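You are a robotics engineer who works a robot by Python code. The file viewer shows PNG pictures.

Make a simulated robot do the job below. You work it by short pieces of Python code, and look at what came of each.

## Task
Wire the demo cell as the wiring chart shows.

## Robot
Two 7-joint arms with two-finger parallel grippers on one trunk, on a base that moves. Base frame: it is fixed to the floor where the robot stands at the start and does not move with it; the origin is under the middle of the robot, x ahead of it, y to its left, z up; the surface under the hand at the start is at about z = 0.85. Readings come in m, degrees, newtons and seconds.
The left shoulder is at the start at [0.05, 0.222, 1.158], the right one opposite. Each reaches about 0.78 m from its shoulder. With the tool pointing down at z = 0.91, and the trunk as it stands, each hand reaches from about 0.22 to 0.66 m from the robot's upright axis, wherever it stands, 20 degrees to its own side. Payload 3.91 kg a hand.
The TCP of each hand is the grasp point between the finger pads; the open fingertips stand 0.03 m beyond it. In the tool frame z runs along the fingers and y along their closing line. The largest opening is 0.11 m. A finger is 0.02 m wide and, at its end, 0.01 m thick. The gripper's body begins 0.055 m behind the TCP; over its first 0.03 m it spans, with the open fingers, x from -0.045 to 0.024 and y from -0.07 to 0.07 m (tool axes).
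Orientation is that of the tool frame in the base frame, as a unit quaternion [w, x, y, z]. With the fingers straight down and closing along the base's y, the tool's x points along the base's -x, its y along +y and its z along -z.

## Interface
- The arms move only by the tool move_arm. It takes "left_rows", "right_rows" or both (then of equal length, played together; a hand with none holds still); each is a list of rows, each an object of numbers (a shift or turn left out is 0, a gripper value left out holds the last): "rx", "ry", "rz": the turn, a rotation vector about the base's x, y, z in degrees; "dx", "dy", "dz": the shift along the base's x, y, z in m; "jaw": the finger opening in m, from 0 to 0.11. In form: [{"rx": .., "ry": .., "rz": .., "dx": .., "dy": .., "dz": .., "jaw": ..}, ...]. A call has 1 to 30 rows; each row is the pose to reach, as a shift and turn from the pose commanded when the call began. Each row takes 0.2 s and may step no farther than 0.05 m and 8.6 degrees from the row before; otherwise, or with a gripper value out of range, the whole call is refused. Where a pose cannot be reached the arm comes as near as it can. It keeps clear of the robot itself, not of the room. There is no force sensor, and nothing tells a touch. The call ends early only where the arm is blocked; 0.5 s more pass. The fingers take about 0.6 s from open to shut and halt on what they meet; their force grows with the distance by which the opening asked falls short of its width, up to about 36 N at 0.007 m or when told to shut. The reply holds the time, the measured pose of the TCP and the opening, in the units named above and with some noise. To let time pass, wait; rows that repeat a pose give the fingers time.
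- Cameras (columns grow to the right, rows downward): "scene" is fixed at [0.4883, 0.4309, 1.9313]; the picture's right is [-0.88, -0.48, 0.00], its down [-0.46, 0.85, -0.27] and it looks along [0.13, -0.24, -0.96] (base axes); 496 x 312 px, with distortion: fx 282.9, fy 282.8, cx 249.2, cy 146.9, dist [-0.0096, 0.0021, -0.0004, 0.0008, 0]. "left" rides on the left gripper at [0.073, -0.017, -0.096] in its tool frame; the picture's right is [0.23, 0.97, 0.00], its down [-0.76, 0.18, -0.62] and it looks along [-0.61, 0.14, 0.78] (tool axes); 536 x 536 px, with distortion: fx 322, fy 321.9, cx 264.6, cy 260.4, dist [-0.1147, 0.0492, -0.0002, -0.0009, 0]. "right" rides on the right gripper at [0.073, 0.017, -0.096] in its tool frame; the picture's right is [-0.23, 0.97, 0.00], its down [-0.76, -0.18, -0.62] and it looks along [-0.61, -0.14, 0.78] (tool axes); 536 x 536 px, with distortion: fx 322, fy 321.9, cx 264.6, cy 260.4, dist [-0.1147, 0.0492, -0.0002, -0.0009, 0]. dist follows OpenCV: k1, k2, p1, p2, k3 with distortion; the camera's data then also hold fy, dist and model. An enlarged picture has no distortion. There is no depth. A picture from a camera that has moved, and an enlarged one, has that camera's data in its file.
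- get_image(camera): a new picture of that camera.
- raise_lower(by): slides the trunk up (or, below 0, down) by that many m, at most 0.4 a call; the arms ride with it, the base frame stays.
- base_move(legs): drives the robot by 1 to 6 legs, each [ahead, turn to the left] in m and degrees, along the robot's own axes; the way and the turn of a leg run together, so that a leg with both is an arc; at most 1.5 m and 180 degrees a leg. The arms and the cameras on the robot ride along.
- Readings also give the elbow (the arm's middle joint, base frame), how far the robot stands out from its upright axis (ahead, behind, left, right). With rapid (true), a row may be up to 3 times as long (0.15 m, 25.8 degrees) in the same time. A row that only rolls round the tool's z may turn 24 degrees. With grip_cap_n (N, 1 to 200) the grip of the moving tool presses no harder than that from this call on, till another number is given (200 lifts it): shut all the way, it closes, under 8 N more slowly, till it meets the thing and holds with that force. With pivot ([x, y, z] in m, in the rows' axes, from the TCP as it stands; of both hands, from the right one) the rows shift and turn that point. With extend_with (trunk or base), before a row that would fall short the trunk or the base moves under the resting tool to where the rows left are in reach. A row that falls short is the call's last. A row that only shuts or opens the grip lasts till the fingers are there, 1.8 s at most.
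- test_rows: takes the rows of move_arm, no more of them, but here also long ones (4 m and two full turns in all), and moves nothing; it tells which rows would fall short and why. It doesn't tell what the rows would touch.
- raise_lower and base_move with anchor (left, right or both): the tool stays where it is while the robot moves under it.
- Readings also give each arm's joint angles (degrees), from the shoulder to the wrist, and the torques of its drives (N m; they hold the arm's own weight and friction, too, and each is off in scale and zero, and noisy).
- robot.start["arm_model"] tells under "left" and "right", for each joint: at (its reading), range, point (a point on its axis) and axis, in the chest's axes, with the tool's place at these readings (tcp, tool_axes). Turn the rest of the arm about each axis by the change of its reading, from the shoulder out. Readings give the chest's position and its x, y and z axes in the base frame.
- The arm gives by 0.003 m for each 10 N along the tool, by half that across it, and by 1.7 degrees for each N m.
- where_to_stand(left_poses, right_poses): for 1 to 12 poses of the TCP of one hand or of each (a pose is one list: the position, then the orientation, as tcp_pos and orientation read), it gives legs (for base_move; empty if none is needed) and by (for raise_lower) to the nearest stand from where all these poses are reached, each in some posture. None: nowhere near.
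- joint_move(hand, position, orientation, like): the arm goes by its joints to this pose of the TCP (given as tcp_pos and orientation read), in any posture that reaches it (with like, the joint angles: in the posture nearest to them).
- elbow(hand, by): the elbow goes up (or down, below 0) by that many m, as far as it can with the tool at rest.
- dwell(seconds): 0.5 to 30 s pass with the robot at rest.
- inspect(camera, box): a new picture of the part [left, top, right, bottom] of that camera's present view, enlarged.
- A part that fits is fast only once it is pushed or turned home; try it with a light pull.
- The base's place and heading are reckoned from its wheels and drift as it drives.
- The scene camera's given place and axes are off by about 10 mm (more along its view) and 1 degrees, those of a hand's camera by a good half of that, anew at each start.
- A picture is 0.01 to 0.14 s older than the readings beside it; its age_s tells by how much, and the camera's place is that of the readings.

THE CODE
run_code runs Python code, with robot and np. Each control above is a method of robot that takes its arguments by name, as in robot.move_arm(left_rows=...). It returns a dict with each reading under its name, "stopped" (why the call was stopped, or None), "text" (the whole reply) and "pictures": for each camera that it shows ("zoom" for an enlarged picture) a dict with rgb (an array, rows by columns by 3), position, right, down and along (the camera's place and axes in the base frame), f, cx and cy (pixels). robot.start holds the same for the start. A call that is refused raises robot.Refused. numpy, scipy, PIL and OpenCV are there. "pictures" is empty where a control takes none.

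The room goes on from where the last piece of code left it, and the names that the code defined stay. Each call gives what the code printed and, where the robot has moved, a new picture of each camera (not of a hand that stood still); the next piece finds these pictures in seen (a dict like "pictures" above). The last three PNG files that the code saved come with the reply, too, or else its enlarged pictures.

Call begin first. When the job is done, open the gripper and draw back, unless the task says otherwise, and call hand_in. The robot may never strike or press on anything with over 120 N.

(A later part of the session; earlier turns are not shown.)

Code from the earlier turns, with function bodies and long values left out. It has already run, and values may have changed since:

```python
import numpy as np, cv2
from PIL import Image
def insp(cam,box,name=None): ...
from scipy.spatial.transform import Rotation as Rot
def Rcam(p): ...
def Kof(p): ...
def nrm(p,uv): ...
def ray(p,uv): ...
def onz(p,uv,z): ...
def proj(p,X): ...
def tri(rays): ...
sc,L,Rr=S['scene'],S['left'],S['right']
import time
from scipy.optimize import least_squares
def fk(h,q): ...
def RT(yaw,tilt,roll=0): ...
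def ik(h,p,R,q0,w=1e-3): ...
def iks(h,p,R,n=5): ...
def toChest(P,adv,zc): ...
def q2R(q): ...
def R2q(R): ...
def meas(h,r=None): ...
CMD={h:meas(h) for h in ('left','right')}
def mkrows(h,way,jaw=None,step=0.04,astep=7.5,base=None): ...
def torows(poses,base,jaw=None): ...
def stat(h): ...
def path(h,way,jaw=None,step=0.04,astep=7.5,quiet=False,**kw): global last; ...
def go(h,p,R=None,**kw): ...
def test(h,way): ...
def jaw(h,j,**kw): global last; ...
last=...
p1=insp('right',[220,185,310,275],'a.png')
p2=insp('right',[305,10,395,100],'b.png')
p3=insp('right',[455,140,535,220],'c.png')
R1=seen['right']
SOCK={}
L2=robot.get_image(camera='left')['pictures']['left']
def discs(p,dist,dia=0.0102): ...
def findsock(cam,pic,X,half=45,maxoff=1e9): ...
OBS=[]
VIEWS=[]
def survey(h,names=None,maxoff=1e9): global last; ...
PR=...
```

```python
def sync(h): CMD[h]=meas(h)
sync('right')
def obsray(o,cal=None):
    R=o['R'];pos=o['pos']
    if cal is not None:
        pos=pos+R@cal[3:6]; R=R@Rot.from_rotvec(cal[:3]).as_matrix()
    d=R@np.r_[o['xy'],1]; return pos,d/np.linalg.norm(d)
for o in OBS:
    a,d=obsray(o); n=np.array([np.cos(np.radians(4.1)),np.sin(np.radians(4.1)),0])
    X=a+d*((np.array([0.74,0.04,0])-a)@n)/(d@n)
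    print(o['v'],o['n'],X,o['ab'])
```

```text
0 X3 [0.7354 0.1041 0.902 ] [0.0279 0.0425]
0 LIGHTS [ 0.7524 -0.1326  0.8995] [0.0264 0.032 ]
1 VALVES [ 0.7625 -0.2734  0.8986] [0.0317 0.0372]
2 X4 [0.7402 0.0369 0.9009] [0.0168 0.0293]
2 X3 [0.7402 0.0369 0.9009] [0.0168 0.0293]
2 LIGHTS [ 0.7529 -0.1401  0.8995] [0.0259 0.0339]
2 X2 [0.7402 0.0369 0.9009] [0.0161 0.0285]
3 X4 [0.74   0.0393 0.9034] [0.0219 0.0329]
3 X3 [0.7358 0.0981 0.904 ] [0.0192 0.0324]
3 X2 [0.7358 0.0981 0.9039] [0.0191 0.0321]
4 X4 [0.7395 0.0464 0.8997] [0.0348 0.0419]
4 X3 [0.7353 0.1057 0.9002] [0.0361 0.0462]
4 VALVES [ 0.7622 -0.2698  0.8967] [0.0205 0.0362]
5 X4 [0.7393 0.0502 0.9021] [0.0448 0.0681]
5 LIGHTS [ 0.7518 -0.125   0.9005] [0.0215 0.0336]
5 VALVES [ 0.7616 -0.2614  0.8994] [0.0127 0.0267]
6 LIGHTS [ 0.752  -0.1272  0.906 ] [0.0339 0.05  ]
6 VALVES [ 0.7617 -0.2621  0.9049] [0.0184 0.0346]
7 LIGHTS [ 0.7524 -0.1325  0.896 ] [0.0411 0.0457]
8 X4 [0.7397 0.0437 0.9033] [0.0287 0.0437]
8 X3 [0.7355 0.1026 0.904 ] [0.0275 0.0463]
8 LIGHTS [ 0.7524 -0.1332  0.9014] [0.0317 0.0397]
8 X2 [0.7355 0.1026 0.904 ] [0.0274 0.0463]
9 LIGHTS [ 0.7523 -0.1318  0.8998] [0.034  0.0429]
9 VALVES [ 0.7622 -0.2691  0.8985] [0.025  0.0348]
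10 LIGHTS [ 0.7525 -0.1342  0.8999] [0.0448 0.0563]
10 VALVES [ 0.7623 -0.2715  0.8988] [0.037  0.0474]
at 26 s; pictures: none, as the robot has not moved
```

```python
OBS=[o for o in OBS if (o['v'],o['n']) not in [(2,'X3'),(2,'X2'),(3,'X2'),(8,'X2')]]
CAL={'left':np.zeros(6),'right':np.zeros(6)}
def bundle(verbose=True):
    names=sorted({o['n'] for o in OBS if sum(p['n']==o['n'] for p in OBS)>=2})
    ob=[o for o in OBS if o['n'] in names]
    def f(x):
        c={'left':x[:6],'right':x[6:12]}; P=x[12:].reshape(-1,3); r=[]
        for o in ob:
            k=c[o['h']]; R=o['R']@Rot.from_rotvec(k[:3]).as_matrix(); pos=o['pos']+o['R']@k[3:]
            Xc=R.T@(P[names.index(o['n'])]-pos); r+=list((Xc[:2]/Xc[2]-o['xy'])*Xc[2]*1000/0.3)
        for k in c.values(): r+=list(k[:3]/0.012)+list(k[3:]/0.007)
        return np.array(r)
    x0=np.r_[CAL['left'],CAL['right'],np.concatenate([SOCK[n] for n in names])]
    s=least_squares(f,x0,loss='soft_l1',x_scale=0.001)
    CAL['left'],CAL['right']=s.x[:6],s.x[6:12]
    sd=np.sqrt(np.diag(np.linalg.inv(s.jac.T@s.jac)))
    for h,i in(('left',0),('right',6)): print(h,'rot deg',np.degrees(CAL[h][:3]),'t mm',CAL[h][3:]*1000,'sd',np.round(np.degrees(sd[i:i+3]),2),np.round(sd[i+3:i+6]*1000,2))
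    for i,n in enumerate(names): SOCK[n]=s.x[12+3*i:15+3*i]; print(n,SOCK[n],np.round(sd[12+3*i:15+3*i]*1000,2))
    res=s.fun[:2*len(ob)].reshape(-1,2)*0.3
    print('rms mm',np.sqrt((res**2).mean()))
    if verbose:
        for o,e in zip(ob,res): print(o['v'],o['n'],np.round(e,2),end='; ')
bundle()
def chest():
    A=np.array(last['chest axes']).T; U,S_,Vt=np.linalg.svd(A); return np.array(last['chest position']),U@Vt
def ikw(h,p,R,q0):
    c,A=chest(); return ik(h,A.T@(np.array(p)-c),A.T@R,np.array(q0,float))
print()
q,e,m=ikw('left',(0.58,0.25,1.06),RT(4,25),[70,40,-80,120,60,-80,58]);print(q,e,m)
q0=np.array(last['left_joint angles'])
for s in np.linspace(0,1,9):
    P,Q,pts=fk('left',q0+(q-q0)*s); print(s,'tcp',P,'elb',pts[3],'wr',pts[5])
```

```text
left rot deg [0. 0. 0.] t mm [0. 0. 0.] sd [0.69 0.69 0.69] [7. 7. 7.]
right rot deg [-0.07    0.1203 -0.4877] t mm [-0.346   1.9806  6.7988] sd [0.1  0.1  0.08] [0.59 0.85 0.49]
LIGHTS [ 0.763  -0.1341  0.8961] [0.39 0.42 0.68]
VALVES [ 0.7739 -0.2745  0.8957] [0.62 0.49 0.77]
X3 [0.7438 0.1051 0.8979] [0.87 0.65 0.85]
X4 [0.7488 0.0455 0.897 ] [0.51 0.44 0.74]
rms mm 0.3882097990107051
0 X3 [-0.08  0.25]; 0 LIGHTS [-0.39 -0.06]; 1 VALVES [0.16 0.32]; 2 X4 [0.06 0.49]; 2 LIGHTS [-0.13  0.16]; 3 X4 [-0.07 -0.48]; 3 X3 [ 0.17 -0.1 ]; 4 X4 [0.14 0.09]; 4 X3 [0.17 0.57]; 4 VALVES [ 0.2  -0.22]; 5 X4 [0.19 0.35]; 5 LIGHTS [0.38 0.15]; 5 VALVES [0.1  0.25]; 6 LIGHTS [-0.   -0.07]; 6 VALVES [-0.09  0.  ]; 7 LIGHTS [0.23 1.12]; 8 X4 [-0.95 -0.74]; 8 X3 [-0.46 -0.67]; 8 LIGHTS [-0.78 -0.7 ]; 9 LIGHTS [-0.02 -0.37]; 9 VALVES [-0.47 -0.41]; 10 LIGHTS [0.25 0.04]; 10 VALVES [ 0.02 -0.07]; 
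[104.0534  57.2988 -91.9795 120.4994  79.1602 -83.413   63.95  ] 1.8712574152743637e-06 23.500616086503783
0.0 tcp [0.2907 0.1792 0.0693] elb [0.113  0.4047 0.2274] wr [0.2905 0.1793 0.2593]
0.125 tcp [0.3116 0.1702 0.1045] elb [0.0595 0.4465 0.1964] wr [0.2811 0.2734 0.2611]
0.25 tcp [0.3468 0.1937 0.17  ] elb [0.0261 0.4805 0.1472] wr [0.2692 0.3535 0.2373]
0.375 tcp [0.3886 0.2597 0.2198] elb [0.0186 0.5047 0.0905] wr [0.2692 0.4051 0.1934]
0.5 tcp [0.4404 0.3294 0.2117] elb [0.0374 0.5177 0.0385] wr [0.2874 0.4198 0.1446]
0.625 tcp [0.4973 0.3482 0.145 ] elb [0.0775 0.5192 0.0025] wr [0.318  0.3974 0.1057]
0.75 tcp [0.53   0.3021 0.0507] elb [ 0.1295  0.5095 -0.0099] wr [0.3481 0.3458 0.0836]
0.875 tcp [ 0.511   0.2364 -0.0402] elb [0.1816 0.4898 0.0043] wr [0.3658 0.279  0.0747]
1.0 tcp [ 0.4483  0.214  -0.1026] elb [0.2226 0.4618 0.0424] wr [0.3679 0.2139 0.0696]
at 26 s; pictures: none, as the robot has not moved
```

```python
pa=insp('left',[370,0,470,100],'a.png'); pb=insp('left',[400,90,536,340],'b.png')
pc=insp('scene',[120,200,220,300],'c.png')
```

```text
at 26 s; pictures: a.png, b.png, c.png
```

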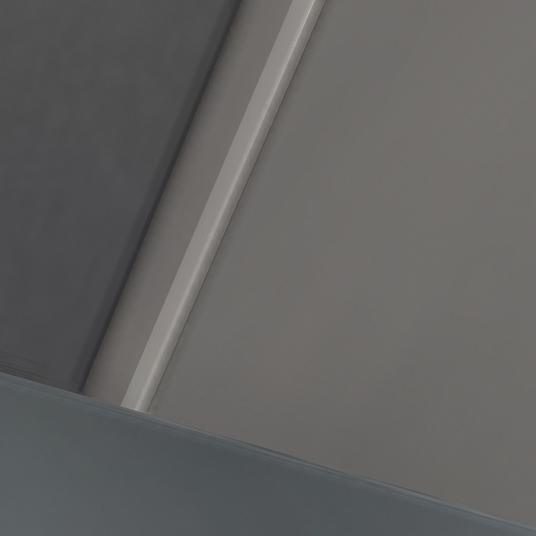

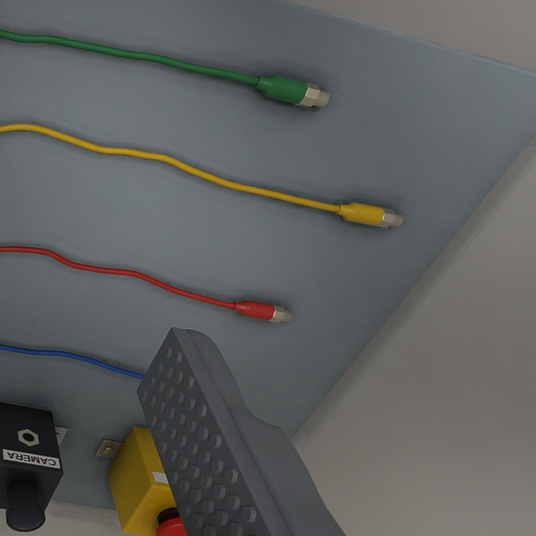

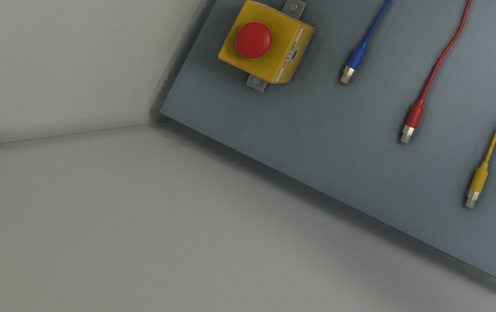

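```python
c,A=chest()
def rel(X): return A.T@(X-c)
print(rel(onz(pa,(82,388),0)),rel(onz(pa,(238,5),0)),rel(onz(pa,(150,405),0.09)),rel(onz(pa,(325,0),0.09)))
print(rel(onz(pb,(530,135),0.855)),rel(onz(pb,(295,435),0.855)))
print(rel(onz(pc,(160,113),0.855)),rel(onz(pc,(490,275),0.855)),rel(onz(pc,(150,123),0.87)))
```

```text
[ 0.2772  0.6329 -1.1625] [ 0.0559  0.6325 -1.1625] [ 0.2719  0.6519 -1.0725] [ 0.0528  0.651  -1.0725]
[ 0.2791  0.6147 -0.3075] [ 0.5921  0.6187 -0.3075]
[ 0.7111  0.5965 -0.3075] [ 0.2865  0.5924 -0.3075] [ 0.7112  0.6082 -0.2925]
at 26 s; pictures: none, as the robot has not moved
```

```python
go('right',(0.62,-0.22,1.03),RT(4,25))
def jmove(h,p,R,like):
    global last
    last=robot.joint_move(hand=h,position=[float(a) for a in p],orientation=R2q(R),like=[float(a) for a in like])
    if last['stopped']: print('STOPPED',last['text'])
    CMD[h]=(np.array(p,float),R); stat(h)
q,e,m=ikw('left',(0.60,0.25,1.04),RT(4,25),[85,45,-80,115,70,-80,58]);print(q,e,m)
jmove('left',(0.60,0.25,1.04),RT(4,25),q)
print(last['text'])
```

```text
right t 26.6 p [ 0.6192 -0.2185  1.0303] err mm [-0.8  1.5  0.3] deg [-0.34  0.14  0.15] gap 0.11 q [100.4, 64.0, -93.8, 119.3, -104.0, 78.8, -123.3] elb [0.3752, -0.4586, 1.1846] zc 1.1626
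[ 99.3969  55.3434 -91.2356 116.6773  75.6311 -81.5042  62.5227] 1.4544890598454516e-06 27.322698674120304
left t 31.2 p [0.6009 0.2487 1.0402] err mm [ 0.9 -1.3  0.2] deg [-0.01 -0.07 -0.25] gap 0.1103 q [94.2, 55.3, -85.5, 116.5, 73.8, -83.9, 61.4] elb [0.3489, 0.4755, 1.1786] zc 1.1635
time: 31.2
left_tcp_pos: [0.6009, 0.2487, 1.0402]
left_orientation: [0.217, -0.032, 0.976, 0.007]
left_finger_gap: 0.1103
left_joint angles: [94.2, 55.3, -85.5, 116.5, 73.8, -83.9, 61.4]
left_joint torques: [10.54, -0.83, 5.29, -0.67, -0.33, 0.06, 0.04]
left_elbow: [0.3489, 0.4755, 1.1786]
right_tcp_pos: [0.6194, -0.2188, 1.0302]
right_orientation: [0.213, -0.034, 0.977, 0.006]
right_finger_gap: 0.11
right_joint angles: [101.8, 63.9, -96.0, 119.2, -103.8, 77.9, -123.0]
right_joint torques: [9.03, -0.71, 5.73, -0.75, -0.2, 0.02, -0.08]
right_elbow: [0.3759, -0.4596, 1.1931]
trunk travel left (down, up): [-0.4, 0.082]
robot x, y, heading: [0.1516, 0.0071, 4.0]
stands out: [0.491, 0.293, 0.517, 0.544]
chest position: [0.1472, 0.0066, 1.1635]
chest axes: [[0.9976, 0.0693, 0.0], [-0.0693, 0.9976, 0.0], [0.0, 0.0, 1.0]]
at 31 s; pictures: scene, right, left
```

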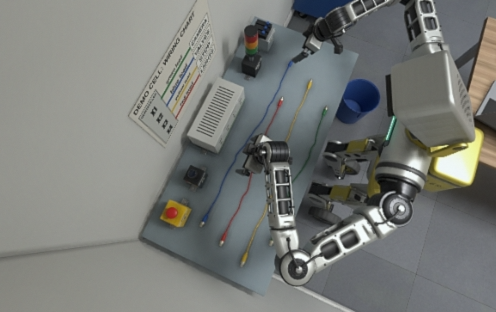

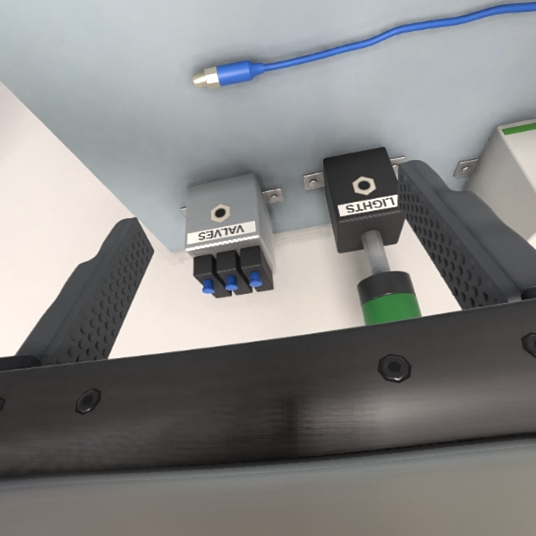

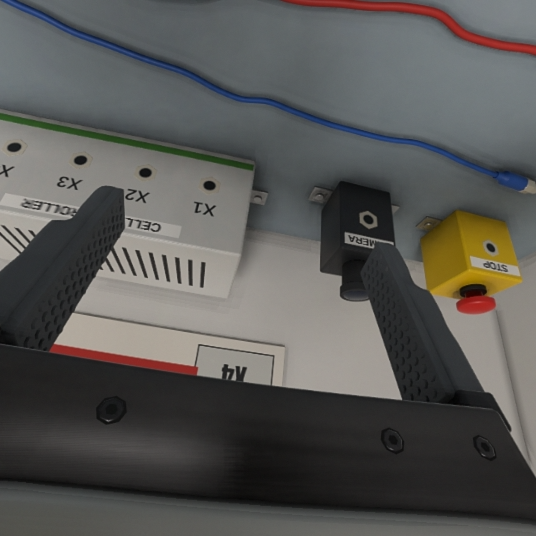

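```python
Lp=seen['left']
for n,uv in dict(X4=(14,147),X3=(80,160),X2=(146,173),X1=(209,185),CAMERA=(368,219),STOP=(490,247)).items():
    X=onz(Lp,uv,0.897); print(n,X,SOCK[n])
    if n not in('X3','X4'): SOCK[n]=X
survey('left',maxoff=110)
PL=[((0.60,0.40,0.98),4,25,0),((0.58,0.42,0.98),35,25,0),((0.60,0.42,0.99),-30,20,0),((0.62,0.22,0.99),-30,10,0),((0.60,0.12,0.98),4,25,0),((0.60,0.16,0.99),40,15,0),((0.62,0.2,0.97),4,40,0),((0.61,0.25,1.0),4,25,22),((0.61,0.25,1.0),4,25,-20),((0.65,0.19,0.95),4,25,0)]
for P,yw,ti,ro in PL:
    go('left',P,RT(yw,ti,ro)); survey('left',maxoff=110)
    if np.degrees(np.linalg.norm(Rot.from_matrix(meas('left')[1]@CMD['left'][1].T).as_rotvec()))>1: sync('left')
```

```text
X4 [0.762  0.0337 0.897 ] [0.7488 0.0455 0.897 ]
X3 [0.7584 0.095  0.897 ] [0.7438 0.1051 0.8979]
X2 [0.7547 0.1579 0.897 ] [0.761  0.1603 0.8903]
X1 [0.75   0.2189 0.897 ] [0.7506 0.2204 0.8976]
CAMERA [0.7393 0.3857 0.897 ] [0.74  0.383 0.898]
STOP [0.729 0.543 0.897] [0.73  0.535 0.893]
11 [('X4', [-4.8, 10.8]), ('X3', [-4.3, 9.6]), ('X2', [2.3, 0.8]), ('X1', [3.0, 1.3]), ('CAMERA', [2.4, 1.1]), ('STOP', [2.8, 1.3])]
left t 33.2 p [0.6006 0.4016 0.9796] err mm [ 0.6  1.6 -0.4] deg [-0.06 -0.07 -0.02] gap 0.1103 q [84.4, 74.7, -85.8, 108.0, 73.8, -68.6, 36.3] elb [0.258, 0.5191, 1.1579] zc 1.1635
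12 [('X1', [-5.3, -0.7]), ('CAMERA', [-4.4, -0.3])]
left t 35.0 p [0.5789 0.4205 0.9781] err mm [-1.1  0.5 -1.9] deg [-0.   -0.22  0.28] gap 0.1103 q [83.4, 73.9, -85.7, 111.6, 63.8, -79.9, 71.4] elb [0.2641, 0.5162, 1.1607] zc 1.1694
13 [('STOP', [-1.0, 1.4])]
left t 37.8 p [0.6021 0.4205 0.9896] err mm [ 2.1  0.5 -0.4] deg [-0.11 -0.12 -0.25] gap 0.1103 q [81.8, 73.8, -80.1, 94.9, 92.7, -72.7, -14.0] elb [0.2641, 0.5162, 1.1607] zc 1.1694
14 [('X1', [-8.9, -0.4]), ('CAMERA', [-9.8, -0.3]), ('STOP', [-13.4, -0.3])]
left t 39.9 p [0.6203 0.2201 0.989 ] err mm [ 0.3  0.1 -1. ] deg [ 0.13 -0.12  0.24] gap 0.1103 q [89.3, 45.4, -87.1, 99.3, 86.3, -83.0, 20.3] elb [0.3905, 0.4419, 1.1665] zc 1.1659
15 [('X4', [-5.5, 8.0]), ('X3', [-4.8, 7.5]), ('X2', [-3.5, -1.6]), ('X1', [-2.1, -1.4])]
left t 41.8 p [0.6001 0.1193 0.9804] err mm [ 0.1 -0.7  0.4] deg [-0.13 -0.21  0.31] gap 0.1103 q [86.7, 32.1, -89.1, 112.7, 62.3, -86.3, 81.7] elb [0.4359, 0.3891, 1.1519] zc 1.1661
16 [('X4', [-6.0, 10.0]), ('X3', [-5.5, 9.3]), ('X2', [5.5, 5.4]), ('X1', [6.7, 6.2]), ('CAMERA', [8.8, 7.8])]
left t 43.8 p [0.6019 0.161  0.9896] err mm [ 1.9  1.  -0.4] deg [ 0.11  0.25 -0.21] gap 0.1103 q [84.9, 31.3, -83.9, 103.1, 72.1, -98.8, 105.7] elb [0.4372, 0.3842, 1.153] zc 1.175
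17 [('X3', [-8.1, 6.5]), ('X2', [8.7, 5.2]), ('X1', [7.7, 5.2]), ('CAMERA', [5.8, 4.4])]
left t 45.8 p [0.6195 0.2011 0.9701] err mm [-0.5  1.1  0.1] deg [ 0.26 -0.02 -0.37] gap 0.1103 q [81.6, 48.2, -92.8, 120.9, 41.1, -75.7, 79.8] elb [0.3785, 0.4539, 1.1396] zc 1.175
18 [('X4', [-8.1, 6.0]), ('X3', [-6.6, 5.2]), ('X2', [1.4, 1.7]), ('X1', [3.4, 2.6]), ('CAMERA', [6.4, 3.9])]
left t 47.6 p [0.6114 0.2513 1.0003] err mm [1.4 1.3 0.3] deg [ 0.15  0.18 -0.43] gap 0.1103 q [92.0, 42.9, -95.3, 112.8, 58.8, -96.4, 63.9] elb [0.4004, 0.4319, 1.179] zc 1.1752
19 [('X1', [-1.2, -1.4]), ('CAMERA', [-1.1, -1.1]), ('STOP', [-0.7, -0.9])]
left t 49.7 p [0.6114 0.2514 1.0005] err mm [1.4 1.4 0.5] deg [-0.14 -0.01  0.08] gap 0.1103 q [81.1, 63.6, -82.4, 114.0, 78.0, -60.6, 56.8] elb [0.3111, 0.5003, 1.1561] zc 1.177
20 [('X4', [-5.8, 9.1]), ('X3', [-5.1, 8.3]), ('X2', [1.3, 2.4]), ('X1', [2.1, 3.4])]
left t 51.2 p [0.6493 0.1908 0.9493] err mm [-0.7  0.8 -0.7] deg [-0.02 -0.32 -0.13] gap 0.1103 q [83.1, 39.9, -91.6, 103.4, 60.0, -74.9, 67.8] elb [0.4086, 0.4233, 1.1464] zc 1.1768
21 [('X4', [-6.6, 10.1]), ('X2', [2.6, 3.6]), ('X1', [4.2, 4.3]), ('CAMERA', [7.2, 5.9])]
at 52 s; pictures: scene, left, 194_zoom.png, 195_zoom.png, 196_zoom.png
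```

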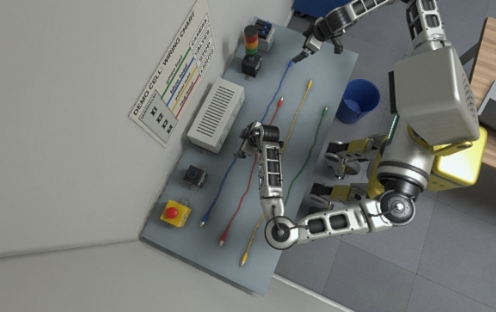

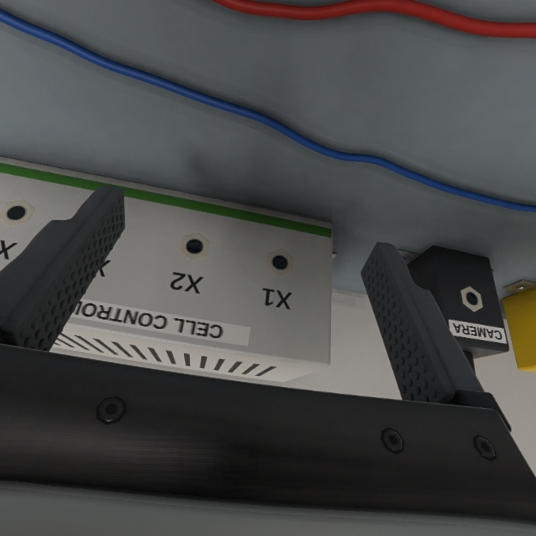

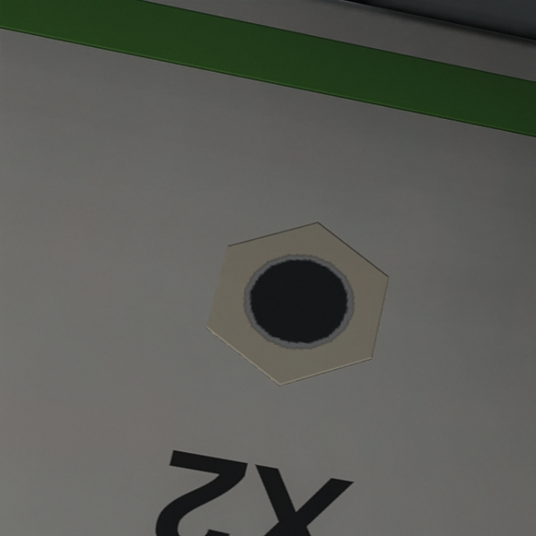

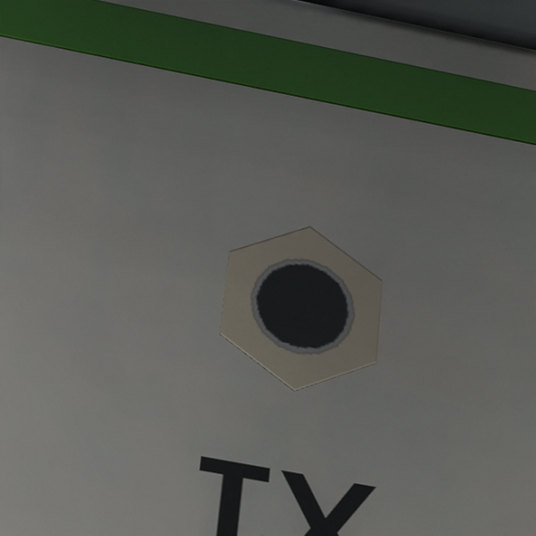

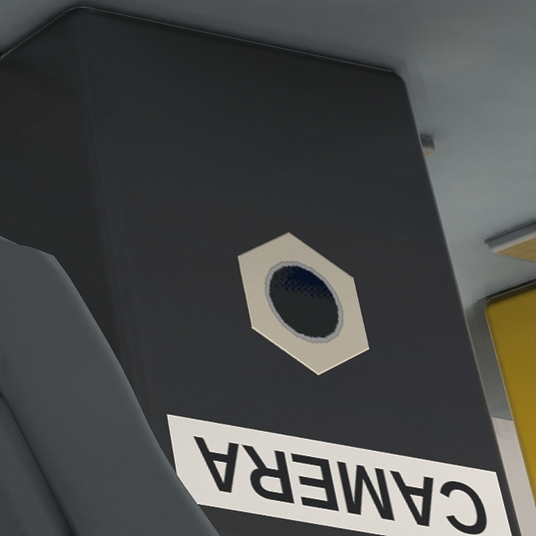

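```python
bundle()
print()
P=np.array([SOCK[n] for n in ('X4','X3','X2','X1')]); print(np.diff(P,axis=0), np.degrees(np.arctan2(-(P[3]-P[0])[0],(P[3]-P[0])[1])))
P=np.array([SOCK[n] for n in ('VALVES','LIGHTS','CAMERA','STOP')]); print(np.degrees(np.arctan2(-np.diff(P,axis=0)[:,0],np.diff(P,axis=0)[:,1])))
```

```text
left rot deg [ 0.2577 -0.5148 -0.4189] t mm [ 8.0871 -6.5492  1.6234] sd [0.12 0.11 0.07] [0.66 0.79 0.45]
right rot deg [-0.0582 -0.017  -0.4787] t mm [0.1164 2.3102 6.9144] sd [0.11 0.1  0.08] [0.57 0.82 0.49]
CAMERA [0.7267 0.3851 0.8953] [0.45 0.37 0.65]
LIGHTS [ 0.7631 -0.1343  0.8963] [0.39 0.36 0.62]
STOP [0.7169 0.5356 0.8944] [0.79 0.58 0.88]
VALVES [ 0.7733 -0.2745  0.8962] [0.68 0.54 0.77]
X1 [0.7372 0.2248 0.8962] [0.3  0.32 0.64]
X2 [0.7415 0.1651 0.8966] [0.54 0.36 0.89]
X3 [0.745  0.1053 0.8973] [0.51 0.32 0.57]
X4 [0.7497 0.0455 0.897 ] [0.43 0.34 0.62]
rms mm 0.7044863829220622
0 X3 [-0.07  0.1 ]; 0 LIGHTS [-0.28 -0.05]; 1 VALVES [0.37 0.25]; 2 X4 [0.04 0.6 ]; 2 LIGHTS [-0.03  0.1 ]; 3 X4 [-0.18 -0.25]; 3 X3 [-0.09 -0.17]; 4 X4 [0.38 0.25]; 4 X3 [0.24 0.41]; 4 VALVES [ 0.31 -0.2 ]; 5 X4 [0.71 0.35]; 5 LIGHTS [0.56 0.21]; 5 VALVES [0.18 0.41]; 6 LIGHTS [ 0.11 -0.05]; 6 VALVES [-0.15  0.03]; 7 LIGHTS [0.13 1.11]; 8 X4 [-0.82 -0.45]; 8 X3 [-0.73 -0.5 ]; 8 LIGHTS [-0.71 -0.65]; 9 LIGHTS [-0.12 -0.5 ]; 9 VALVES [-0.58 -0.56]; 10 LIGHTS [ 0.17 -0.02]; 10 VALVES [-0.1  -0.12]; 11 X4 [-0.15 -0.85]; 11 X3 [-0.55 -0.8 ]; 11 X2 [-0.31 -0.74]; 11 X1 [-0.3  -0.96]; 11 CAMERA [ 0.   -0.73]; 11 STOP [-0.   -0.58]; 12 X1 [0.08 0.03]; 12 CAMERA [-0.24 -0.03]; 13 STOP [-1.   -1.35]; 14 X1 [-0.18 -0.  ]; 14 CAMERA [0.13 0.05]; 14 STOP [0.24 0.13]; 15 X4 [-0.26  0.2 ]; 15 X3 [-0.56  0.39]; 15 X2 [-0.08  0.36]; 15 X1 [-0.04  0.1 ]; 16 X4 [-0.02 -1.98]; 16 X3 [-0.14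 -1.73]; 16 X2 [-0.15 -1.78]; 16 X1 [-0.1  -2.02]; 16 CAMERA [ 0.06 -1.84]; 17 X3 [0.64 1.33]; 17 X2 [0.11 0.94]; 17 X1 [-0.03  0.47]; 17 CAMERA [-0.42  0.25]; 18 X4 [1.47 2.11]; 18 X3 [0.63 2.16]; 18 X2 [0.44 1.78]; 18 X1 [0.09 1.3 ]; 18 CAMERA [-0.05  0.95]; 19 X1 [0.94 0.2 ]; 19 CAMERA [0.82 0.28]; 19 STOP [0.58 0.36]; 20 X4 [0.56 0.2 ]; 20 X3 [0.1  0.14]; 20 X2 [0.58 0.33]; 20 X1 [0.77 0.09]; 21 X4 [-0.49 -1.12]; 21 X2 [-0.53 -1.01]; 21 X1 [-0.44 -1.26]; 21 CAMERA [ 0.05 -1.14]; 
[[-0.0047  0.0598  0.0004]
 [-0.0035  0.0598 -0.0007]
 [-0.0043  0.0598 -0.0005]] 3.9821329181227245
[4.1743 4.011  3.7152]
at 52 s; pictures: none, as the robot has not moved
```

```python
def cal(p,h):
    k=CAL[h]; R=Rcam(p); q=dict(p); q['position']=np.array(p['position'])+R@k[3:]
    R2=R@Rot.from_rotvec(k[:3]).as_matrix(); q['right'],q['down'],q['along']=R2.T; q['h']=h
    return q
NOM={'left':None,'right':None}
def snap(h): return cal(robot.get_image(camera=h)['pictures'][h],h)
def zoomat(h,X,half=45,name=None):
    pic=snap(h); uv=proj(pic,X)[0]; c=np.clip(uv,half,536-half)
    return cal(insp(h,[c[0]-half,c[1]-half,c[0]+half,c[1]+half],name),h)
p2c=cal(p2,'right')
a=onz(p2c,(218,293),0.859); b=onz(p2c,(490,212),0.859); t=onz(p2c,(70,335),0.859)
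print(a,b,t,np.degrees(np.arctan2(*(a-b)[1::-1])),np.linalg.norm(a-b),np.linalg.norm(a-t))
go('left',(0.58,0.28,1.02),RT(4,25))
PV=[p2c]
go('right',(0.63,-0.07,0.95),RT(4,0)); PV.append(zoomat('right',(a+b)/2,70,'a.png'))
go('right',(0.62,-0.08,0.95),RT(-45,10)); PV.append(zoomat('right',(a+b)/2,70,'b.png'))
go('right',(0.615,-0.08,0.93),RT(-86,25)); PV.append(zoomat('right',(a+b)/2,70,'c.png'))
```

```text
[ 0.6151 -0.056   0.859 ] [ 0.6116 -0.0228  0.859 ] [ 0.6168 -0.0749  0.859 ] -84.00206044219796 0.03341239687595287 0.018947261313864126
left t 52.9 p [0.579  0.2796 1.0213] err mm [-1.  -0.4  1.3] deg [ 0.01  0.15 -0.36] gap 0.1103 q [88.8, 63.1, -85.3, 121.3, 70.1, -80.2, 59.2] elb [0.3167, 0.4967, 1.1742] zc 1.1768
right t 54.9 p [ 0.6293 -0.0701  0.9491] err mm [-0.7 -0.1 -0.9] deg [0.   0.   0.01] gap 0.11 q [90.0, 28.9, -96.9, 89.8, -89.9, 83.1, -119.0] elb [0.4895, -0.3209, 1.1731] zc 1.1768
right t 56.7 p [ 0.6209 -0.0795  0.9502] err mm [0.9 0.5 0.2] deg [-0.09  0.22 -0.22] gap 0.11 q [91.7, 28.7, -100.1, 96.7, -98.3, 85.5, -61.9] elb [0.492, -0.3202, 1.1857] zc 1.1797
right t 58.5 p [ 0.6159 -0.0792  0.9313] err mm [0.9 0.8 1.3] deg [ 0.32  0.2  -0.14] gap 0.11 q [89.5, 16.9, -103.9, 85.3, -98.2, 99.1, -21.4] elb [0.5066, -0.2602, 1.173] zc 1.1797
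at 59 s; pictures: scene, right, left, a.png, b.png, c.png
```

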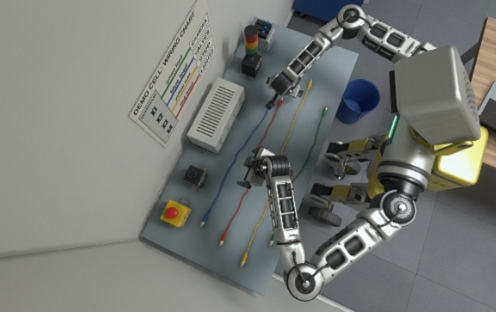

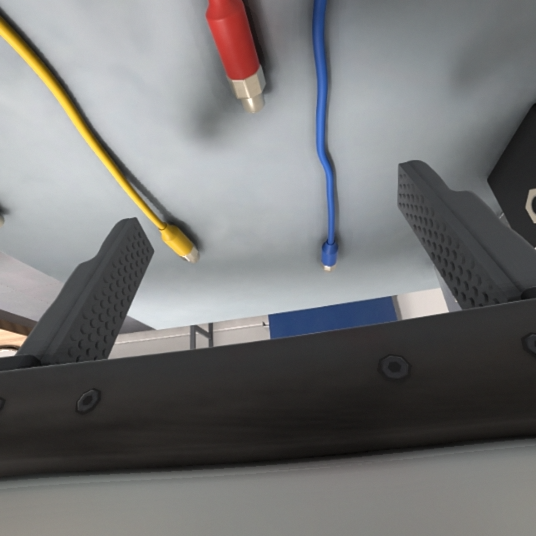

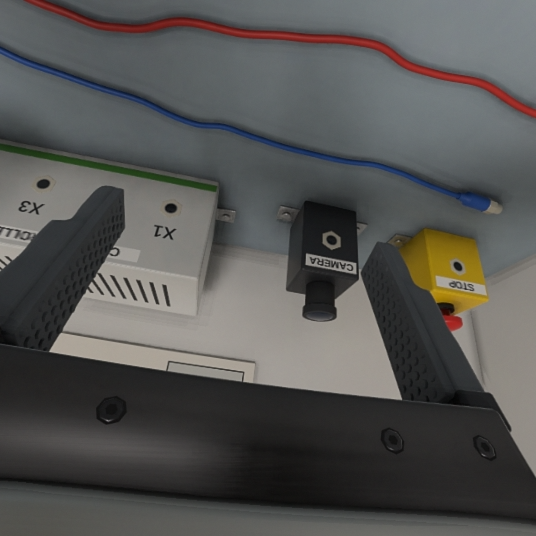

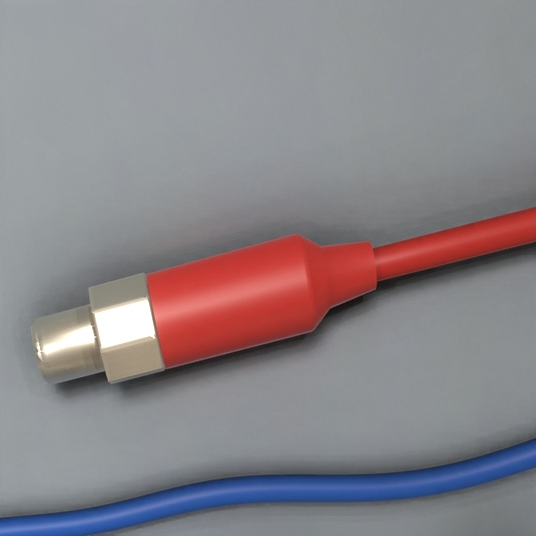

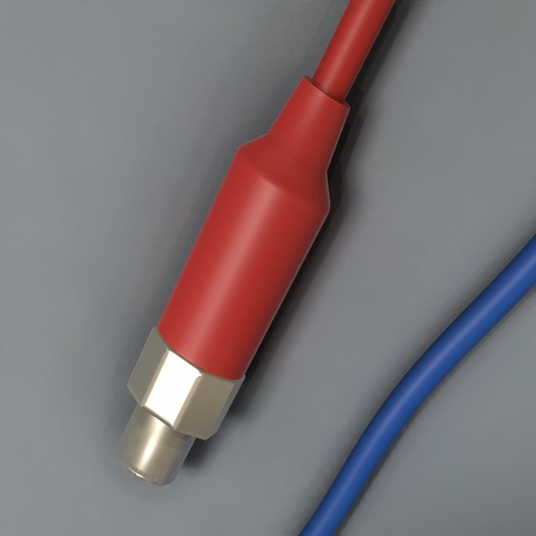

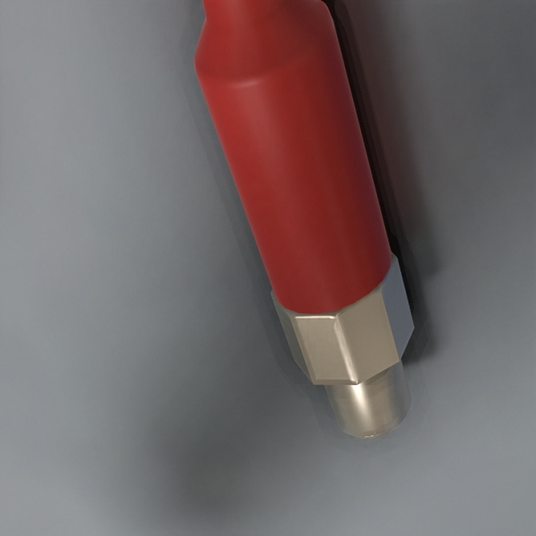

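```python
def cmap(rgb,col):
    f=cv2.GaussianBlur(rgb.astype(np.float32),(0,0),0.8); r,g,b=f[...,0],f[...,1],f[...,2]; s=f.max(2)+12
    if col=='red': return (r-np.maximum(g,b))/s,0.27
    if col=='blue': return (b-np.maximum(r,0.8*g+0.2*r))/s,0.33
    if col=='green': return (g-np.maximum(r,0.7*b+0.3*r))/s,0.2
    if col=='yellow': return (np.minimum(r,g*1.25)-b)/s,0.48
def outline(p,col,stride=3,th=None):
    m,t=cmap(p['rgb'],col); t=th or t
    M=cv2.resize(m,None,fx=2,fy=2,interpolation=cv2.INTER_LINEAR)>t
    cs,_=cv2.findContours(M.astype(np.uint8),cv2.RETR_EXTERNAL,cv2.CHAIN_APPROX_NONE)
    cs=[c[::2*stride,0,:] for c in cs if cv2.contourArea(c)>2000]
    if not cs: return np.zeros((0,2))
    pts=(np.vstack(cs)+0.5)/2-0.5
    H,W=m.shape
    return pts[(pts[:,0]>2)&(pts[:,1]>2)&(pts[:,0]<W-3)&(pts[:,1]<H-3)]
def rays_of(p,pts):
    n=nrm(p,pts); d=np.c_[n,np.ones(len(n))]@Rcam(p).T; return np.array(p['position']),d/np.linalg.norm(d,axis=1)[:,None]
def profile(sh):
    r1,l1,r2,l2,r3,l3=sh
    return np.array([(0,-r1),(0,r1),(-l1,r1),(-l1-l2,r2),(-l1-l2-l3,r3),(-l1-l2-l3,0.0023),(-0.07,0.0023)])
def sil(o,D,A,u,prof,N=161):
    t0=D@(A-0.015*u-o); t=t0[:,None]+np.linspace(-0.04,0.04,N)[None]
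    out=None
    for it in range(2):
        X=o+D[:,None,:]*t[...,None]-A; s=X@u; rho=np.sqrt(np.maximum((X**2).sum(-1)-s**2,0))
        d=np.full(s.shape,1e9)
        for a,b in zip(prof[:-1],prof[1:]):
            e=b-a; k=np.clip(((s-a[0])*e[0]+(rho-a[1])*e[1])/(e@e),0,1)
            d=np.minimum(d,np.hypot(s-a[0]-k*e[0],rho-a[1]-k*e[1]))
        ps=prof[1:,0][::-1]+np.arange(len(prof)-1)*1e-9; pr=prof[1:,1][::-1]
        ins=(s<prof[0,0])&(rho<np.interp(s,ps,pr)); d=np.where(ins,-d,d)
        k=d.argmin(1); i=np.arange(len(D))
        if it==0: dt=t[0,1]-t[0,0]; t=t[i,k][:,None]+np.linspace(-dt,dt,21)[None]
    return d[i,k],s[i,k]
def udir(yaw,pitch):
    y,p=np.radians([yaw,pitch]); return np.array([np.cos(y)*np.cos(p),np.sin(y)*np.cos(p),np.sin(p)])
def overlay(p,A,u,pts=None,name=None):
    im=p['rgb'].copy(); e1=np.cross(u,[0,0,1.]);e1/=np.linalg.norm(e1);e2=np.cross(e1,u); th=np.linspace(0,2*np.pi,60)
    pr=profile(SH)
    for s,r in list(pr[1:5])+[(NUT,0.0085),(TIP,RTIP)]:
        uv=proj(p,A+s*u+r*(np.outer(np.cos(th),e1)+np.outer(np.sin(th),e2)))
        cv2.polylines(im,[np.round(uv*8).astype(np.int32)],True,(0,255,255),1,cv2.LINE_AA,3)
    if pts is not None:
        for q in pts: cv2.circle(im,(int(round(q[0])),int(round(q[1]))),1,(255,255,255),-1)
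    if name: Image.fromarray(im).save(name)
    return im
NUT,TIP,RTIP=0.009,0.019,0.005
SH=np.array([0.0073,0.023,0.0044,0.003,0.0036,0.007])
data=[]
for p in PV:
    pts=outline(p,'red',4); o,D=rays_of(p,pts); d,s=sil(o,D,a,udir(-84,0),profile(SH)); k=(s>-0.031)&(np.abs(d)<0.006); data.append((o,D[k],pts[k]))
def f(x):
    A=x[:3]*1e-3;u=udir(x[3],x[4]);pr=profile(x[5:11]*1e-3); r=[]
    for i,(o,D,_) in enumerate(data):
        off=x[11+3*i:14+3*i]
        r+=list(sil(o+off*1e-3,D,A,u,pr,81)[0]*1e3/0.1)+list(off/0.5*3)
    return np.array(r)
t0=time.time()
s=least_squares(f,np.r_[a*1e3,-84,0,SH*1e3,np.zeros(12)],loss='soft_l1',diff_step=None,x_scale=1,max_nfev=40,jac=lambda x:np.array([(f(x+0.02*e)-f(x-0.02*e))/0.04 for e in np.eye(len(x))]).T)
print(s.x,np.median(np.abs(s.fun)),time.time()-t0)
SH=s.x[5:11]*1e-3; A=s.x[:3]*1e-3; u=udir(*s.x[3:5])
ims=[overlay(p,A-s.x[11+3*i:14+3*i]*1e-3,u,data[i][2]) for i,p in enumerate(PV)]
Image.fromarray(np.vstack([np.hstack(ims[:2]),np.hstack(ims[2:])])).save('a.png')
```

```text
[614.3799 -55.7878 865.0063 -84.2615  -0.63     6.7926  21.6491   4.2826   3.2973   3.3333   6.5513   0.8819  -0.0152   3.3431  -0.6166   0.4721
   0.0109   0.7441   0.0177   0.0054  -2.3911  -3.9132  -2.0846] 0.620045496414149 23.600157260894775
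at 59 s; pictures: a.png
```

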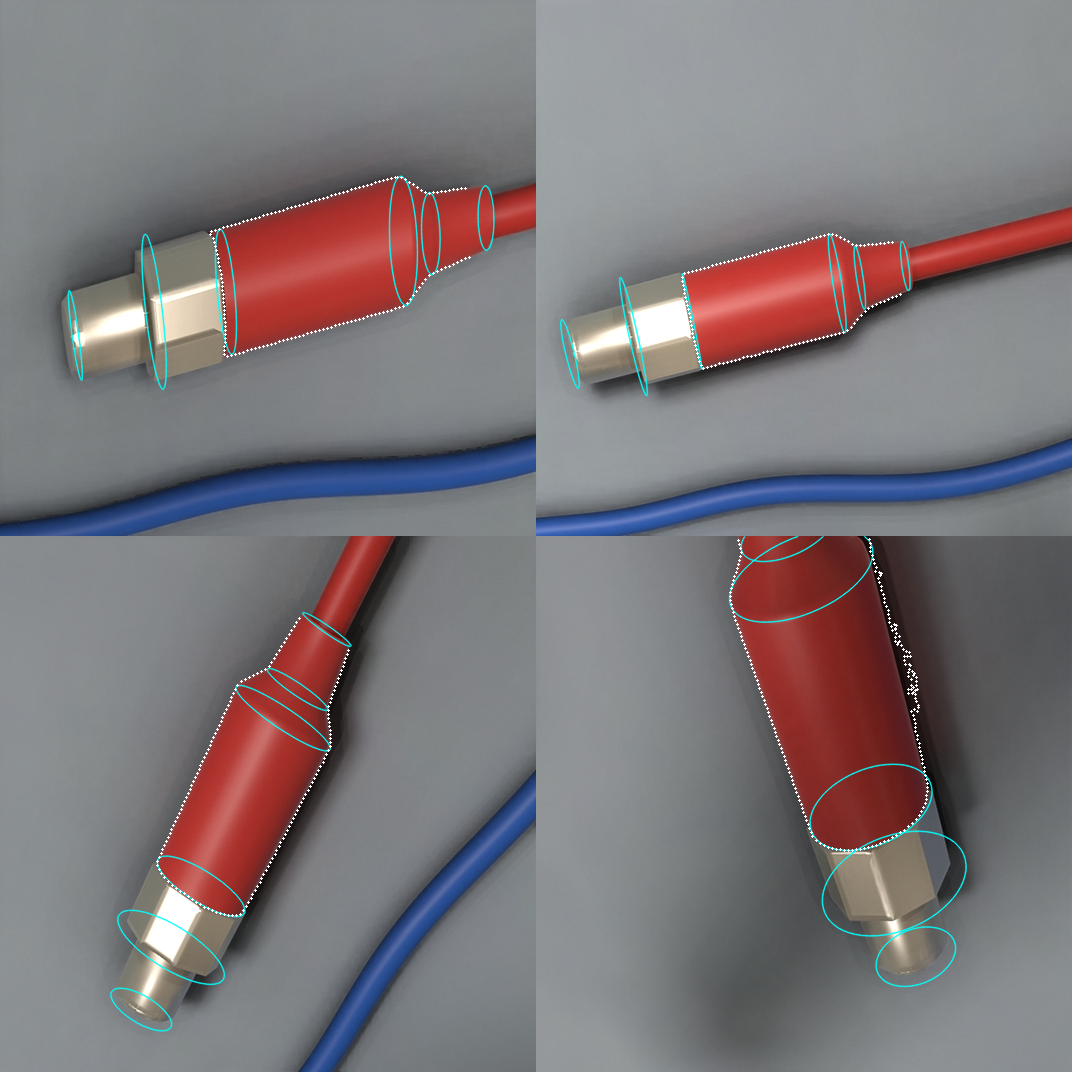

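```python
rs=[];rs2=[]
for i,p in enumerate(PV):
    X=A-s.x[11+3*i:14+3*i]*1e-3; o=np.array(p['position']); d=X-o; print(i,o,np.linalg.norm(d),d/np.linalg.norm(d)); rs.append((o,d/np.linalg.norm(d)))
    d=X-0.022*u-o; rs2.append((o,d/np.linalg.norm(d)))
for sel in ([0,1,2,3],[1,2,3],[0,1,2],[1,2],[2,3],[1,3],[0,3]):
    X,e=tri([rs[i] for i in sel]); X2,e2=tri([rs2[i] for i in sel]); print(sel,X,np.array(e)*1000,X2,np.linalg.norm(X-X2))
print(last['text'])
```

```text
0 [ 0.4786 -0.1119  1.0773] 0.2605055236855139 [ 0.518   0.2154 -0.8278]
1 [ 0.563  -0.0585  1.042 ] 0.18454075014374563 [ 0.282   0.0119 -0.9593]
2 [ 0.574  -0.0121  1.0286] 0.17393282401963187 [ 0.2278 -0.2514 -0.9407]
3 [0.6244 0.02   0.9872] 0.14020442455526094 [-0.0546 -0.5129 -0.8567]
[0, 1, 2, 3] [ 0.6156 -0.0562  0.8599] [1.2858 0.868  1.2002 0.7309] [ 0.6135 -0.0337  0.8593] 0.022644906541182307
[1, 2, 3] [ 0.6159 -0.0567  0.8595] [0.7921 1.1496 0.4019] [ 0.6138 -0.034   0.8589] 0.02280861691940017
[0, 1, 2] [ 0.6147 -0.0562  0.8615] [1.1361 1.2265 0.596 ] [ 0.6127 -0.0339  0.8612] 0.02233966630730131
[1, 2] [ 0.6145 -0.0561  0.8644] [0.682 0.682] [ 0.6123 -0.0342  0.8645] 0.022076555571109782
[2, 3] [ 0.6159 -0.0583  0.856 ] [0.1826 0.1826] [ 0.6137 -0.0352  0.8552] 0.02329344255915096
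[1, 3] [ 0.6164 -0.0562  0.86  ] [0.0802 0.0802] [ 0.6142 -0.0334  0.8595] 0.022837170314154737
[0, 3] [ 0.6156 -0.0557  0.8596] [0.8924 0.8924] [ 0.6135 -0.0331  0.859 ] 0.02268447939514546
time: 58.5
left_tcp_pos: [0.5802, 0.281, 1.019]
left_orientation: [0.214, -0.032, 0.976, 0.007]
left_finger_gap: 0.1103
left_joint angles: [88.4, 63.0, -85.6, 121.2, 69.7, -79.9, 59.4]
left_joint torques: [9.55, 0.11, 5.27, 0.2, -0.3, 0.17, -0.01]
left_elbow: [0.3157, 0.4979, 1.1779]
right_tcp_pos: [0.6159, -0.0792, 0.9313]
right_orientation: [0.155, 0.667, 0.714, -0.147]
right_finger_gap: 0.11
right_joint angles: [89.5, 16.9, -103.9, 85.3, -98.2, 99.1, -21.4]
right_joint torques: [12.36, 0.45, 4.99, -0.09, -0.16, 0.51, -0.09]
right_elbow: [0.5066, -0.2602, 1.173]
right joints allow a turn about the tool's z of: [190.0, -150.0]
trunk travel left (down, up): [-0.422, 0.061]
robot x, y, heading: [0.1516, 0.0071, 4.0]
stands out: [0.532, 0.293, 0.541, 0.356]
chest position: [0.1476, 0.0041, 1.1797]
chest axes: [[0.9976, 0.0693, 0.0], [-0.0693, 0.9976, 0.0], [0.0, 0.0, 1.0]]
at 59 s; pictures: none, as the robot has not moved
```

```python
SH=SH*1.03; NUT,TIP=0.009,0.0195
RED_R=(np.array([0.6156,-0.0562,0.860]),udir(-84.4,0))
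path('right',[((0.62,-0.09,0.97),RT(-70,25)),((0.66,-0.141,0.96),RT(4,25)),((0.70,-0.1387,0.92),RT(4,25))],jaw=0.014)
test('left',[((0.64,0.07,0.97),RT(-86,35))])
go('left',(0.64,0.07,0.97),RT(-80,35))
pL=zoomat('left',meas('right')[0],70,'a.png'); 
pR=zoomat('right',meas('right')[0]+0.02*meas('right')[1][:,2],70,'b.png')
def drawtool(p,h,name,gap=0.014):
    P,R=meas(h); im=p['rgb'].copy()
    for sy in (-1,1):
        pts=[P+R@np.array([x,sy*gap/2,z]) for x,z in [(-0.01,-0.03),(-0.01,0.03),(0.01,0.03),(0.01,-0.03)]]
        cv2.polylines(im,[np.round(proj(p,pts)*8).astype(np.int32)],False,(0,255,255),1,cv2.LINE_AA,3)
    cv2.circle(im,tuple(np.round(proj(p,P)[0]).astype(int).tolist()),3,(255,0,0),-1)
    Image.fromarray(im).save(name)
drawtool(pL,'right','a.png');drawtool(pR,'right','b.png')
```

```text
right t 62.0 p [ 0.6998 -0.1379  0.9202] err mm [-0.2  0.8  0.2] deg [-0.32  0.25  0.04] gap 0.0142 q [92.4, 39.2, -109.9, 95.4, -113.6, 59.5, -114.3] elb [0.4646, -0.3691, 1.186] zc 1.1805
every row is in reach
left t 64.9 p [0.6385 0.0706 0.9718] err mm [-1.5  0.6  1.8] deg [ 0.07 -0.18 -0.07] gap 0.1103 q [78.1, 32.6, -83.0, 89.1, 98.1, -60.0, -33.1] elb [0.4268, 0.3941, 1.1267] zc 1.1794
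at 65 s; pictures: scene, right, left, a.png, b.png
```

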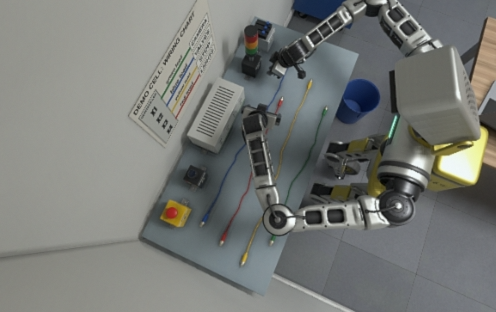

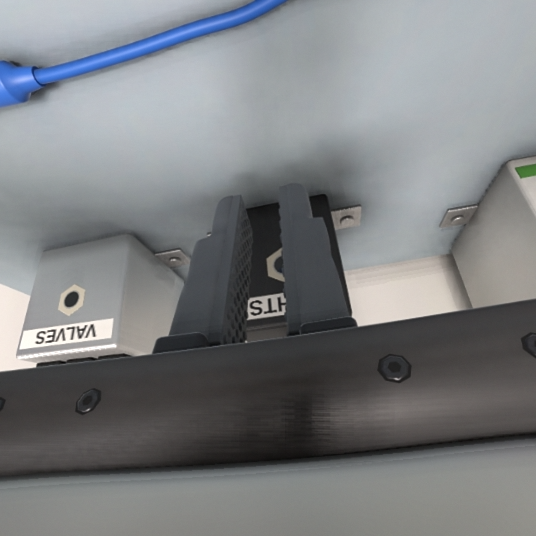

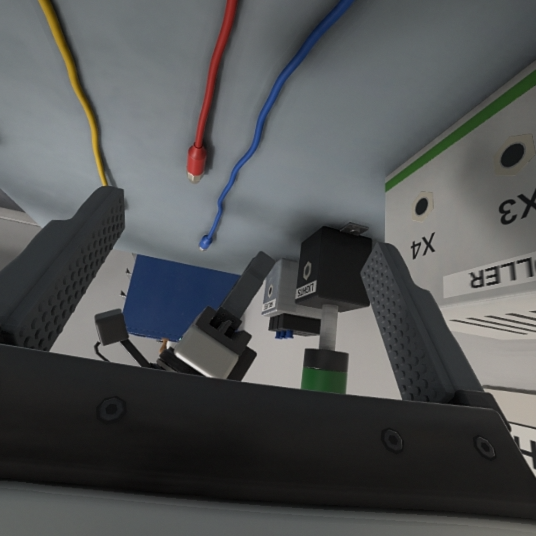

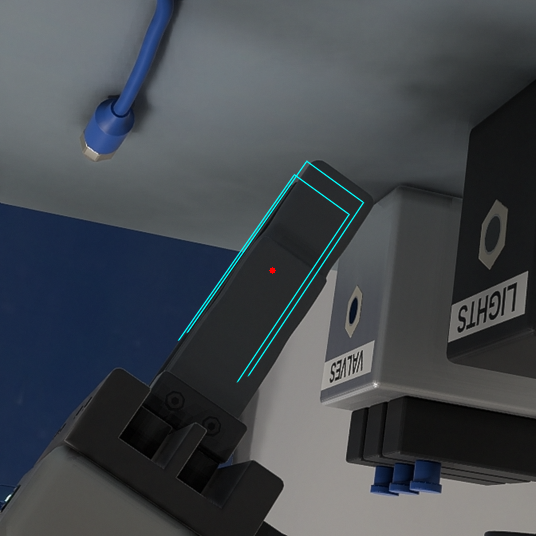

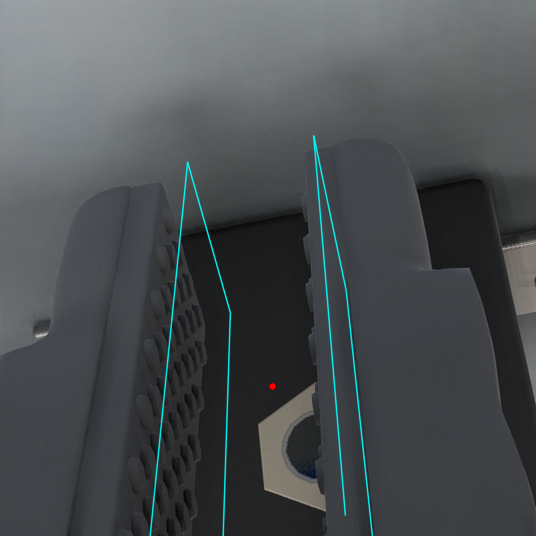

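```python
jaw('right',0.06)
NX=udir(4,0); NY=udir(94,0); EZ=np.array([0,0,1.])
def seesock(h,n,name=None,half=45):
    z=zoomat(h,SOCK[n],half,name); d=(SOCK[n]-z['position'])@z['along']
    o=np.array(discs(z,d)); 
    if not len(o): return None
    pr=proj(z,SOCK[n])[0]; k=np.argmin(np.linalg.norm(o[:,:2]-pr,axis=1)); sel=o[np.linalg.norm(o[:,:2]-o[k,:2],axis=1)<3]
    a,D=ray(z,np.median(sel[:,:2],axis=0)); X=a+D*((SOCK[n]-a)@NX)/(D@NX)
    return X,np.median(sel[:,2:4].max(1))/z['f']*d
P0=np.array([0.70,-0.1387,0.92])
for dv in [(0,0,0),(0,0,10),(0,0,0),(0,0,-10),(0,0,0),(0,10,0),(0,0,0),(0,-10,0),(0,0,0),(-15,0,0),(-10,0,0),(-5,0,0),(0,0,0),(5,0,0),(10,0,0),(15,0,0),(0,0,0)]:
    d=np.array(dv)*1e-3; go('right',P0+d[0]*NX+d[1]*NY+d[2]*EZ,quiet=True)
    X,dia=seesock('right','LIGHTS'); e=(X-SOCK['LIGHTS'])*1000; em=(meas('right')[0]-CMD['right'][0])*1000
    print(dv,'sock y,z',np.round([e@NY,e[2]],2),'dia',round(dia*1000,2),'meas-cmd',np.round([em@NX,em@NY,em[2]],1),last['right_joint angles'])
```

```text
right t 65.6 p [ 0.6998 -0.1379  0.9203] err mm [-0.2  0.8  0.3] deg [-0.32  0.25  0.04] gap 0.06 q [92.9, 39.2, -110.4, 95.6, -113.5, 59.3, -114.1] elb [0.4636, -0.3702, 1.1847] zc 1.1794
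(0, 0, 0) sock y,z [-1.17  0.05] dia 10.97 meas-cmd [-0.2  0.7  0.2] [92.9, 39.2, -110.4, 95.6, -113.5, 59.3, -114.1]
(0, 0, 10) sock y,z [-0.31 -0.19] dia 11.01 meas-cmd [ 0.4 -0.4  0. ] [93.9, 39.6, -109.9, 96.1, -112.5, 60.3, -114.6]
(0, 0, 0) sock y,z [-0.76  1.02] dia 10.94 meas-cmd [-0.6 -0.2 -0.6] [92.7, 39.2, -110.3, 95.6, -113.6, 59.3, -114.1]
(0, 0, -10) sock y,z [-0.67  0.64] dia 11.03 meas-cmd [ 0.1 -0.  -1. ] [91.6, 38.9, -110.6, 95.0, -114.6, 58.5, -113.6]
(0, 0, 0) sock y,z [0.13 0.56] dia 10.98 meas-cmd [-0.3  0.  -1. ] [92.7, 39.3, -110.1, 95.6, -113.7, 59.4, -114.1]
(0, 10, 0) sock y,z [0.4  0.25] dia 10.96 meas-cmd [ 0.1 -0.1  1.2] [92.5, 37.7, -109.8, 95.3, -113.8, 60.1, -112.8]
(0, 0, 0) sock y,z [-0.33  0.11] dia 11.09 meas-cmd [ 0.2 -0.   0.9] [92.6, 39.3, -109.9, 95.6, -113.7, 59.5, -114.1]
(0, -10, 0) sock y,z [-1.14  0.3 ] dia 11.04 meas-cmd [-0.3  0.3  0.1] [92.6, 40.8, -110.0, 95.9, -113.5, 59.0, -115.4]
(0, 0, 0) sock y,z [-1.42 -0.44] dia 11.02 meas-cmd [-0.2 -0.1  1.8] [92.5, 39.4, -109.8, 95.6, -113.7, 59.7, -114.3]
(-15, 0, 0) sock y,z [-0.91  0.92] dia 10.97 meas-cmd [ 0.7 -0.1  1. ] [92.7, 41.0, -110.1, 99.6, -115.5, 60.5, -111.6]
(-10, 0, 0) sock y,z [-0.83  1.02] dia 11.0 meas-cmd [1.2 0.7 0.3] [92.6, 40.5, -109.9, 98.3, -114.8, 60.2, -112.6]
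(-5, 0, 0) sock y,z [ 0.73 -0.05] dia 11.11 meas-cmd [-0.4  0.1  0. ] [92.4, 39.9, -109.7, 96.8, -114.3, 60.0, -113.4]
(0, 0, 0) sock y,z [-1.01  0.31] dia 11.01 meas-cmd [ 0.6 -1.2 -0.1] [92.3, 39.4, -109.6, 95.4, -113.7, 59.7, -114.5]
(5, 0, 0) sock y,z [0.2  0.65] dia 10.98 meas-cmd [ 0.3 -2.4  1.5] [92.2, 38.8, -109.4, 94.1, -113.2, 59.4, -115.4]
(10, 0, 0) sock y,z [0.19 1.28] dia 10.97 meas-cmd [ 1.  -0.9  0.3] [92.0, 38.3, -109.2, 92.8, -112.6, 59.2, -116.2]
(15, 0, 0) sock y,z [-1.3  -0.12] dia 11.05 meas-cmd [ 1.8 -1.2  1.5] [91.8, 37.6, -109.0, 91.3, -112.1, 59.0, -117.2]
(0, 0, 0) sock y,z [-0.31  0.03] dia 11.02 meas-cmd [ 0.3 -0.5  0.7] [92.3, 39.5, -109.3, 95.6, -113.9, 59.9, -114.3]
at 75 s; pictures: scene, right, 262_zoom.png, 265_zoom.png, 268_zoom.png
```

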